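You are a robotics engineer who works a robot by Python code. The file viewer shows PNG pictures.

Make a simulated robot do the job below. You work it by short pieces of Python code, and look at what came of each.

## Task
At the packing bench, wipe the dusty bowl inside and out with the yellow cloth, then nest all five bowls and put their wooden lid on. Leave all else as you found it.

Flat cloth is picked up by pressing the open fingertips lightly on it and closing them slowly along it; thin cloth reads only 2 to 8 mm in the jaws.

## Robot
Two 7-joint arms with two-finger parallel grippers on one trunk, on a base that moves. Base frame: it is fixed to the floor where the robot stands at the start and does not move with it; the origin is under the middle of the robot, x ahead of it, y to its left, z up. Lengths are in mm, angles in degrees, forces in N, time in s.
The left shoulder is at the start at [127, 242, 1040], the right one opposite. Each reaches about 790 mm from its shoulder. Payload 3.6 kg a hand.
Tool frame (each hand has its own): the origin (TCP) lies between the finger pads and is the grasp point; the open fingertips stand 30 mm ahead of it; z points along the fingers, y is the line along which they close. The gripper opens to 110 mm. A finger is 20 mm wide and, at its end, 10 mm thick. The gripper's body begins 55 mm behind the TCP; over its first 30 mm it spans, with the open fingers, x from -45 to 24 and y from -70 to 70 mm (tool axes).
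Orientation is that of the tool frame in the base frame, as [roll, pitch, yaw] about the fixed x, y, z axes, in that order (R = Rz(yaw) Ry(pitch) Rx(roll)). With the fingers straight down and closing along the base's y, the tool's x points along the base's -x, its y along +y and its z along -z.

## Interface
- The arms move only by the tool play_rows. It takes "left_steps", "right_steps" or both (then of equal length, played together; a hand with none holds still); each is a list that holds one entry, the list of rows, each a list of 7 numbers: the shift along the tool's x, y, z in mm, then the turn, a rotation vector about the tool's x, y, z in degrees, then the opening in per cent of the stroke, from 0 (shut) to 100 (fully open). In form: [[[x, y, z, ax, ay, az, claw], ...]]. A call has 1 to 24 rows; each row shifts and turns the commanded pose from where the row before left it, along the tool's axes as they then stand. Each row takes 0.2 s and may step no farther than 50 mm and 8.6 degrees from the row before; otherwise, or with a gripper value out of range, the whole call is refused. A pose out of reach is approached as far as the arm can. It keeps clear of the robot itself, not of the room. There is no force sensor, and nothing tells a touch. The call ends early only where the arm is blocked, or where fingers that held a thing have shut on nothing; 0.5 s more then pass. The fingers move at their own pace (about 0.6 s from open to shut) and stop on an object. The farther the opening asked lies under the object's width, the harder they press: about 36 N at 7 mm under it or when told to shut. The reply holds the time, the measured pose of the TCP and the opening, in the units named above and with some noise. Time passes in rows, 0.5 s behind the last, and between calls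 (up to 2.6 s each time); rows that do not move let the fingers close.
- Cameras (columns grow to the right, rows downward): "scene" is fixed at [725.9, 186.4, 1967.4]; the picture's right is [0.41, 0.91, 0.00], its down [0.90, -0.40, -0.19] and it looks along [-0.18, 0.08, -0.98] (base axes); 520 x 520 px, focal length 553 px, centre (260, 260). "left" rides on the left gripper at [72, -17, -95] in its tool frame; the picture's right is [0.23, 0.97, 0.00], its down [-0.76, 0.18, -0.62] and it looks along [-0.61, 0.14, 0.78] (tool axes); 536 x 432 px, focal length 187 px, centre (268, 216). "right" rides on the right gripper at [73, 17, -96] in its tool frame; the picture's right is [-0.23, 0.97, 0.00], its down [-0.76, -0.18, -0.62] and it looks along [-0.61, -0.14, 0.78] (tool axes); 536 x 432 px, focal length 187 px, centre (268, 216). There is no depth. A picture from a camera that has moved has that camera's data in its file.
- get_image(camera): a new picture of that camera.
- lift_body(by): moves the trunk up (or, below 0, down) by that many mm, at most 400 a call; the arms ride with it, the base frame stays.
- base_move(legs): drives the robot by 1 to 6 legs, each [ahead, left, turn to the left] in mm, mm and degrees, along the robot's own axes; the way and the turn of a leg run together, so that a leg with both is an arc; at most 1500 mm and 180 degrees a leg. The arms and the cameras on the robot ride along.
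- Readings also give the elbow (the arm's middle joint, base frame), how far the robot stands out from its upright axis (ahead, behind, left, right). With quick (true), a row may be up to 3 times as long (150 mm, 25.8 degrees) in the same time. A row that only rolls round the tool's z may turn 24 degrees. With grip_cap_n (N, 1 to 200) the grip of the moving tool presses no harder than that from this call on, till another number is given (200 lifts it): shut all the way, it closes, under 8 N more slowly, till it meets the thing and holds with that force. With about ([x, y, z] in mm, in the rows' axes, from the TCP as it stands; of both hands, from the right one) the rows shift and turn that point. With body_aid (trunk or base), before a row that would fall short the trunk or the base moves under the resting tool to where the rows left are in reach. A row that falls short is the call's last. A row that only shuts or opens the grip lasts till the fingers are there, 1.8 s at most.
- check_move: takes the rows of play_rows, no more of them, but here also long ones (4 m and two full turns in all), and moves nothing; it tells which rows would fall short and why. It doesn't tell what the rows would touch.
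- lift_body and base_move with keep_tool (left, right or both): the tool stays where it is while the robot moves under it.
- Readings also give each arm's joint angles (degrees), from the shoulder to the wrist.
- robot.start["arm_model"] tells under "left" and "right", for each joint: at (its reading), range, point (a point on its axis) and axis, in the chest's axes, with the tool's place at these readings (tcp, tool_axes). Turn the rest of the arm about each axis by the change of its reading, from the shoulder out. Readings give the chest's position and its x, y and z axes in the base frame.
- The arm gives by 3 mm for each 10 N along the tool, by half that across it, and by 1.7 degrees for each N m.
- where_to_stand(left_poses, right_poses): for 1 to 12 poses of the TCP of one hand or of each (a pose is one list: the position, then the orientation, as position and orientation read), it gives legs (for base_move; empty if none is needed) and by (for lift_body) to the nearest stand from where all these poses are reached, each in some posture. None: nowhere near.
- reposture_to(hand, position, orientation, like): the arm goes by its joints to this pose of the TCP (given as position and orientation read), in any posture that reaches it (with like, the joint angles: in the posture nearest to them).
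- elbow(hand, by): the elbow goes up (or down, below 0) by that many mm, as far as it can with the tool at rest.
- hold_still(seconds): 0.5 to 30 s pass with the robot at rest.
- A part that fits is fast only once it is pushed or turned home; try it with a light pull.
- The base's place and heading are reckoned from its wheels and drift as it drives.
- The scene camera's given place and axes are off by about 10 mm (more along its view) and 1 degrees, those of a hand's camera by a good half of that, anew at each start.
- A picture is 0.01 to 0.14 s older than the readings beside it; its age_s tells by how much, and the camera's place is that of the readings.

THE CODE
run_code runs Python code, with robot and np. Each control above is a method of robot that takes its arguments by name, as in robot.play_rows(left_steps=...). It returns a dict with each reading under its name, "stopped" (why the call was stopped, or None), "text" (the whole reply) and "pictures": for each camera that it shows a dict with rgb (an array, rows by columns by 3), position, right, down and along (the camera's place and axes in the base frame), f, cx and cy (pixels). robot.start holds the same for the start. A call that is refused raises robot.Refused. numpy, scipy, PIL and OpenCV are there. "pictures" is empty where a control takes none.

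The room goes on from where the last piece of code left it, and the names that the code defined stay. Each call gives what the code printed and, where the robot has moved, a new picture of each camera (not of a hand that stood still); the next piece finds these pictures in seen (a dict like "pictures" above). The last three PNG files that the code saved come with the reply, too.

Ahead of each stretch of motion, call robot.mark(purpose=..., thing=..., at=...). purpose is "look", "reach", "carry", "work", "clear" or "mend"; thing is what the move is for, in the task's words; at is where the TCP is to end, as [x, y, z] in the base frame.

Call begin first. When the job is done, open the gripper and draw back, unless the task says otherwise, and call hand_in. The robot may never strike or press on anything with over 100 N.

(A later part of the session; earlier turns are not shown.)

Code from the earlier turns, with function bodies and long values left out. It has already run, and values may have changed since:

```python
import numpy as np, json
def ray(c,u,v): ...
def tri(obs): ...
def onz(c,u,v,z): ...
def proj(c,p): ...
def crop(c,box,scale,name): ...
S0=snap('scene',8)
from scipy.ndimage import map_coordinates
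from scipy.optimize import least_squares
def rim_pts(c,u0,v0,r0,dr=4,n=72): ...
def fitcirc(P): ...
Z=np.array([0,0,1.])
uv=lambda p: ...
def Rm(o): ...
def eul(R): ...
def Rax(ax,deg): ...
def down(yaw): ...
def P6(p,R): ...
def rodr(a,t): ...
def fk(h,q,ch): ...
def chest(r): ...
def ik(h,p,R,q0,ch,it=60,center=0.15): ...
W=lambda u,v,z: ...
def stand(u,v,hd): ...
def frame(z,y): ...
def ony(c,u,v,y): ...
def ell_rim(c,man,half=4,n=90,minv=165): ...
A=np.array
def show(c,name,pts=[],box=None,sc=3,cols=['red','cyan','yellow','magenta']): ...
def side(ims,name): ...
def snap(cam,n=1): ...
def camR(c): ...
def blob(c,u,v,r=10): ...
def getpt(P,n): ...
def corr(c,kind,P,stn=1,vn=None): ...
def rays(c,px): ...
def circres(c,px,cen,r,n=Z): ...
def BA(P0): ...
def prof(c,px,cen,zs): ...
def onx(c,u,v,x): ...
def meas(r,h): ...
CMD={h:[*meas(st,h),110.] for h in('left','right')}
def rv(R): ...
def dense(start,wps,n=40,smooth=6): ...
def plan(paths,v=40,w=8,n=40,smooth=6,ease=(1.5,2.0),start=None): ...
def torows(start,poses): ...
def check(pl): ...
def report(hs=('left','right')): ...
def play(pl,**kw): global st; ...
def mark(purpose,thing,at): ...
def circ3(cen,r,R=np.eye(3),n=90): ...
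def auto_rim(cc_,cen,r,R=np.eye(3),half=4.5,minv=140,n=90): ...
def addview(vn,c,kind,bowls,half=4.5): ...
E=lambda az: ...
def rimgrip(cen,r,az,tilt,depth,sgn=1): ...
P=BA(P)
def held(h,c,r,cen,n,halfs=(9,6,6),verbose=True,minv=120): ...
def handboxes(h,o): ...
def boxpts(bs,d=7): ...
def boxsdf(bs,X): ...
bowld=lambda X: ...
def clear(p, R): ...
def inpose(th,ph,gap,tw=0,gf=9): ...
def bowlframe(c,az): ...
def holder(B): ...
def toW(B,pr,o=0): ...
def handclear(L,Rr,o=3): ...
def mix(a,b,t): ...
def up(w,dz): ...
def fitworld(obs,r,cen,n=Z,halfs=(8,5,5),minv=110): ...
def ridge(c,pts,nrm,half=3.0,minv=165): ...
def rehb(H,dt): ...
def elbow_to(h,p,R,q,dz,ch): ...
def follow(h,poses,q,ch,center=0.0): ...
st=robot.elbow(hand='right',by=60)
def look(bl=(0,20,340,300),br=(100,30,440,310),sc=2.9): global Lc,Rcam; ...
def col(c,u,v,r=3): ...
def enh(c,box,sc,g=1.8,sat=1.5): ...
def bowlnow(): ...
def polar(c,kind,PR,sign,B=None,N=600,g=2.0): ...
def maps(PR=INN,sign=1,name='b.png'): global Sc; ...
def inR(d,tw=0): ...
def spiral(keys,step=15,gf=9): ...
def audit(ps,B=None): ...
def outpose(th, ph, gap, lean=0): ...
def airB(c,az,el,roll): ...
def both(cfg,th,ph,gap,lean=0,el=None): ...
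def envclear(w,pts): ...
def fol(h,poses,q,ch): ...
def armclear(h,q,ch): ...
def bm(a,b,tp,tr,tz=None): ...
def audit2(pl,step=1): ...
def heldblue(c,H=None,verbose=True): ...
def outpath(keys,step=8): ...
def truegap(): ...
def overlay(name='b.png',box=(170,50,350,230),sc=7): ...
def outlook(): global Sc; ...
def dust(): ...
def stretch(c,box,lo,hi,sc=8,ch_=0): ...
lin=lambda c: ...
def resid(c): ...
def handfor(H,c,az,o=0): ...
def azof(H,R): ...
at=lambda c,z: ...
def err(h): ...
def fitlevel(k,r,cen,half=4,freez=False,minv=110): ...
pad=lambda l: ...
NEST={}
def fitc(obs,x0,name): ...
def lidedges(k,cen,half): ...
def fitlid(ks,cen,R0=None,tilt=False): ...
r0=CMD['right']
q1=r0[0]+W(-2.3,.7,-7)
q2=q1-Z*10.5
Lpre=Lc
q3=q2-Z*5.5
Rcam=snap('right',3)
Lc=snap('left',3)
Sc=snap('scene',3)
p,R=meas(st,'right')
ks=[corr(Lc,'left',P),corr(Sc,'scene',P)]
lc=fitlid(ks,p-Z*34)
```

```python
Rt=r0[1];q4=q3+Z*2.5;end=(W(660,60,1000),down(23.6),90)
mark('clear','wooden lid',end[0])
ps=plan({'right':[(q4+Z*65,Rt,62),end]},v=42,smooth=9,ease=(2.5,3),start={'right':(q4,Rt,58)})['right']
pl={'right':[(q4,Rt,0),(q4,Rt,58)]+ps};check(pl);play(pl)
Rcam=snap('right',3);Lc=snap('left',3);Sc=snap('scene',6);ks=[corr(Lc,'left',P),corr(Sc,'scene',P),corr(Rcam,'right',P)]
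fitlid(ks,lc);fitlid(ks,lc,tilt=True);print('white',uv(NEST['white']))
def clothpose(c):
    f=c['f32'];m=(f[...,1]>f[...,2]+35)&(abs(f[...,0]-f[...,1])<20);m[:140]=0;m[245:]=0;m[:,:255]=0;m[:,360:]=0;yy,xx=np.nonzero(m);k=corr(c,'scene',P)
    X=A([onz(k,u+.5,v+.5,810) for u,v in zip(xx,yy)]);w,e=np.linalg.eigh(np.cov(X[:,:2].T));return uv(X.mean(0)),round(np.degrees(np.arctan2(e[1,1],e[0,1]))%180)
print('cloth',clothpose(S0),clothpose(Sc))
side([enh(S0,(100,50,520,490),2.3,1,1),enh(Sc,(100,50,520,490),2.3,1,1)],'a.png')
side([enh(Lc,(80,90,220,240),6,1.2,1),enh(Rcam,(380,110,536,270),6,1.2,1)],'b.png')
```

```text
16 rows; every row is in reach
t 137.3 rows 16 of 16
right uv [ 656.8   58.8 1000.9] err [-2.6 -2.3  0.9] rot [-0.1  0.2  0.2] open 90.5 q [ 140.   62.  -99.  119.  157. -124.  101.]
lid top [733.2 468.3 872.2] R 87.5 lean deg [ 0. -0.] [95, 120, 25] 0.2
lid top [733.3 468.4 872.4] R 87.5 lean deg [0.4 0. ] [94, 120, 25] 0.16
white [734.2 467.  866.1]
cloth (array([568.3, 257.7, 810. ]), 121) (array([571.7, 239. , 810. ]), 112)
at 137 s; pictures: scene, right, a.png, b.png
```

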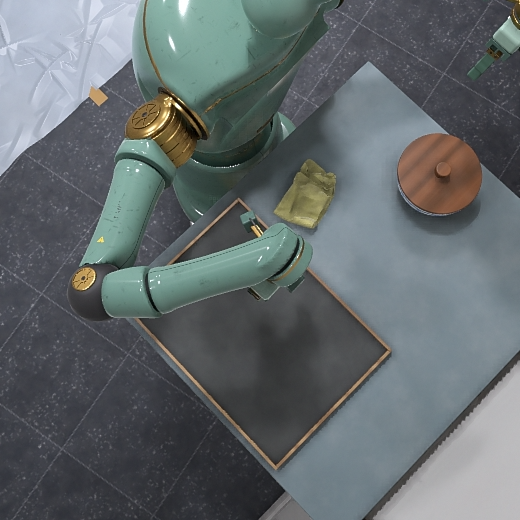

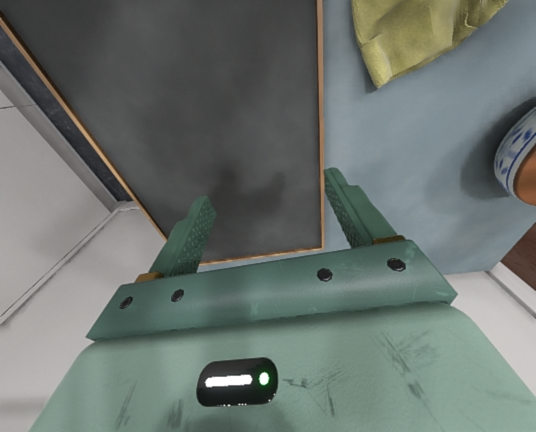

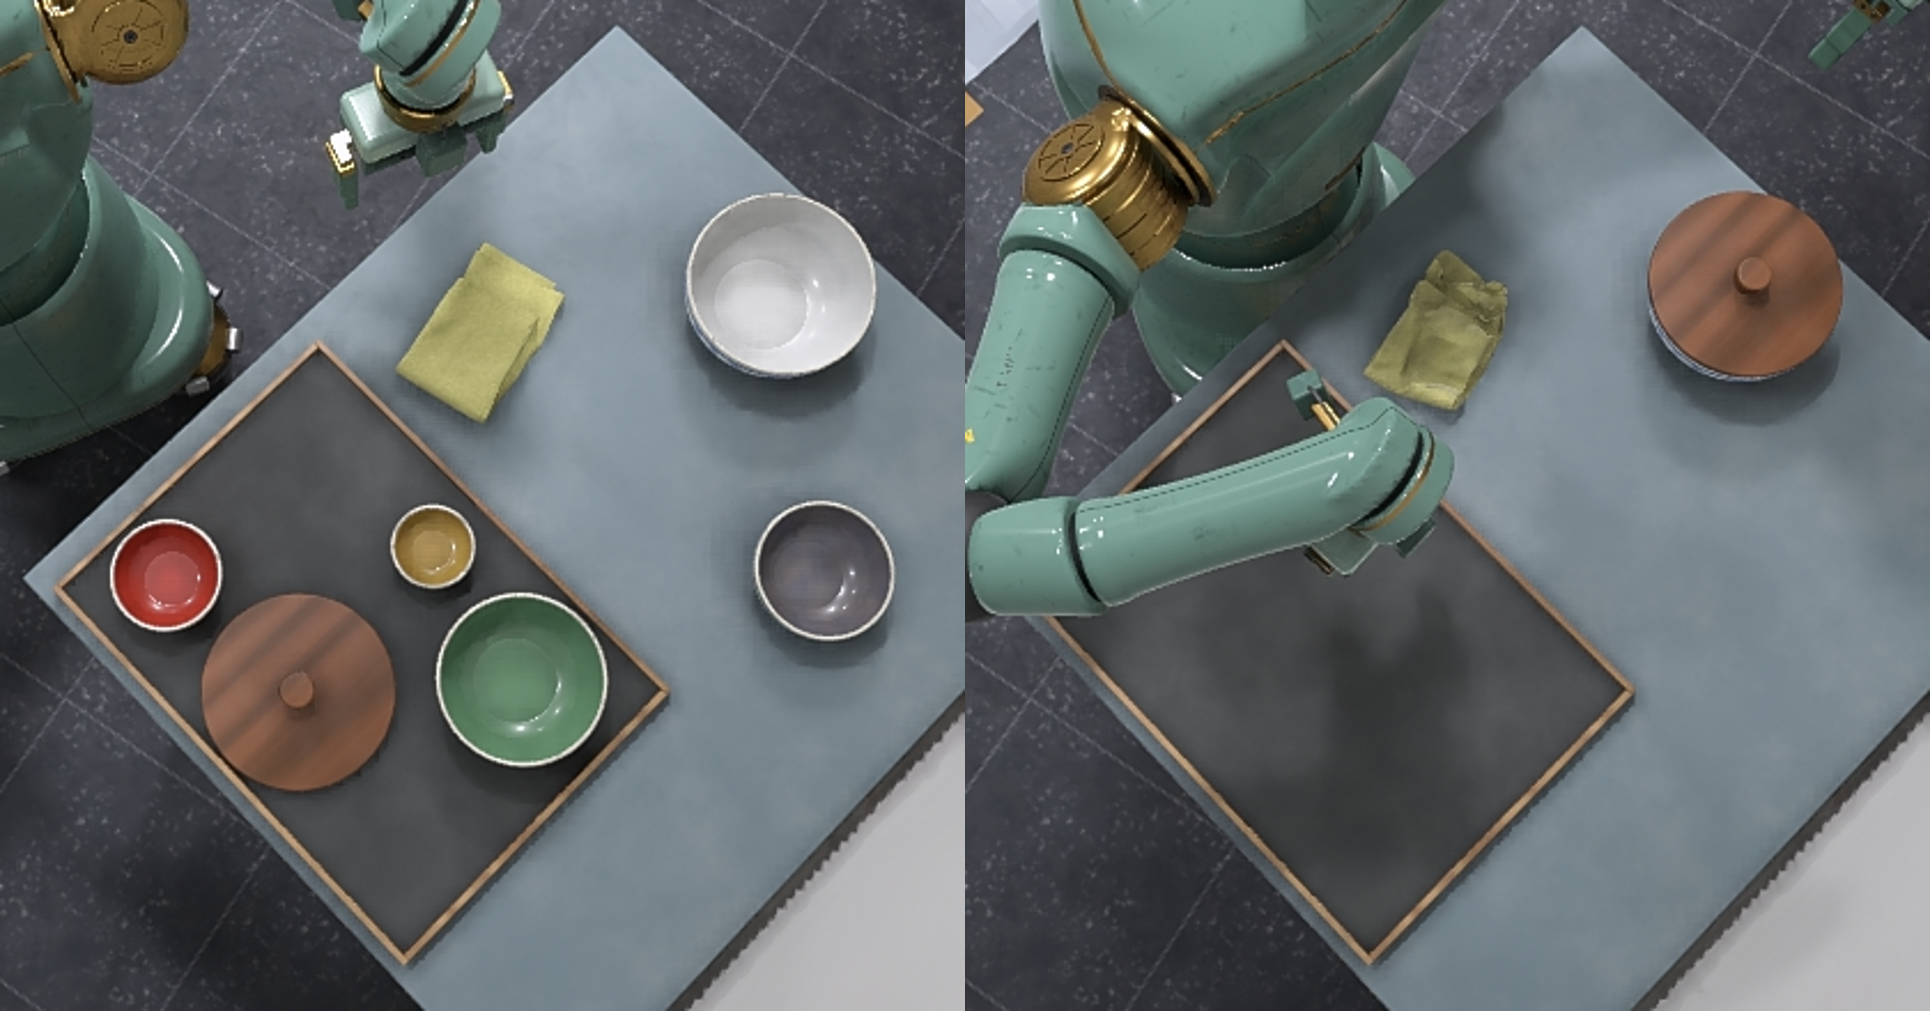

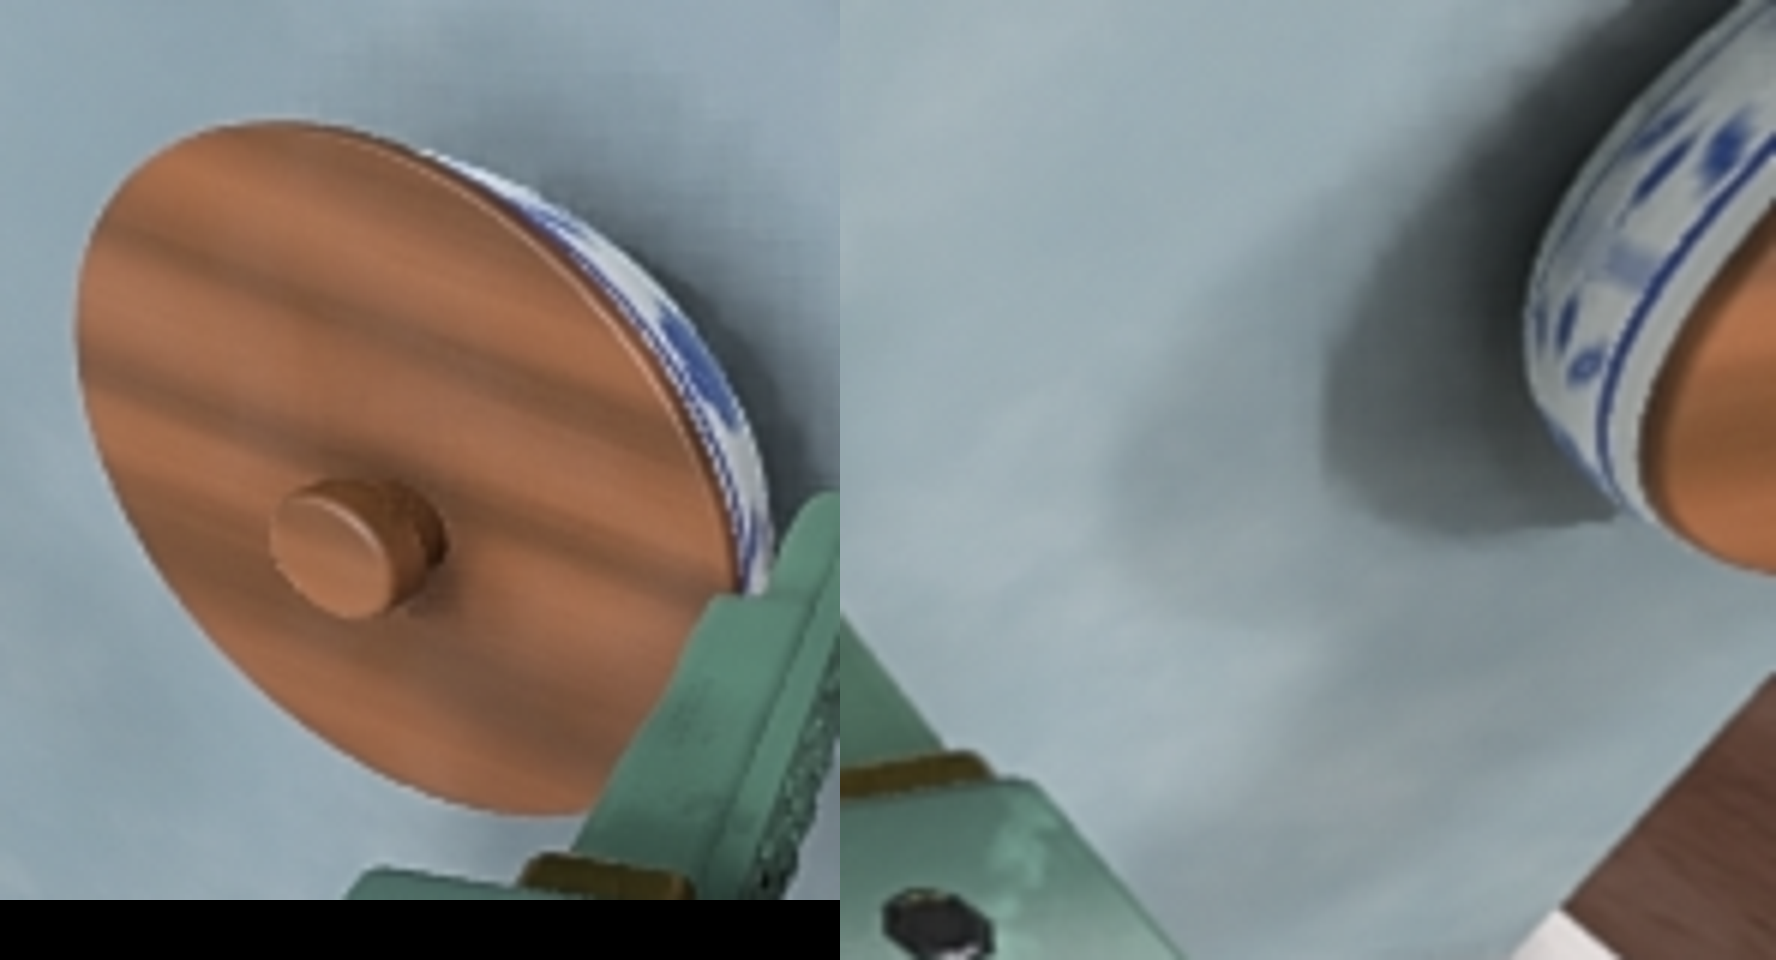

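Request:
hand_in()

```text
Handed in.
```

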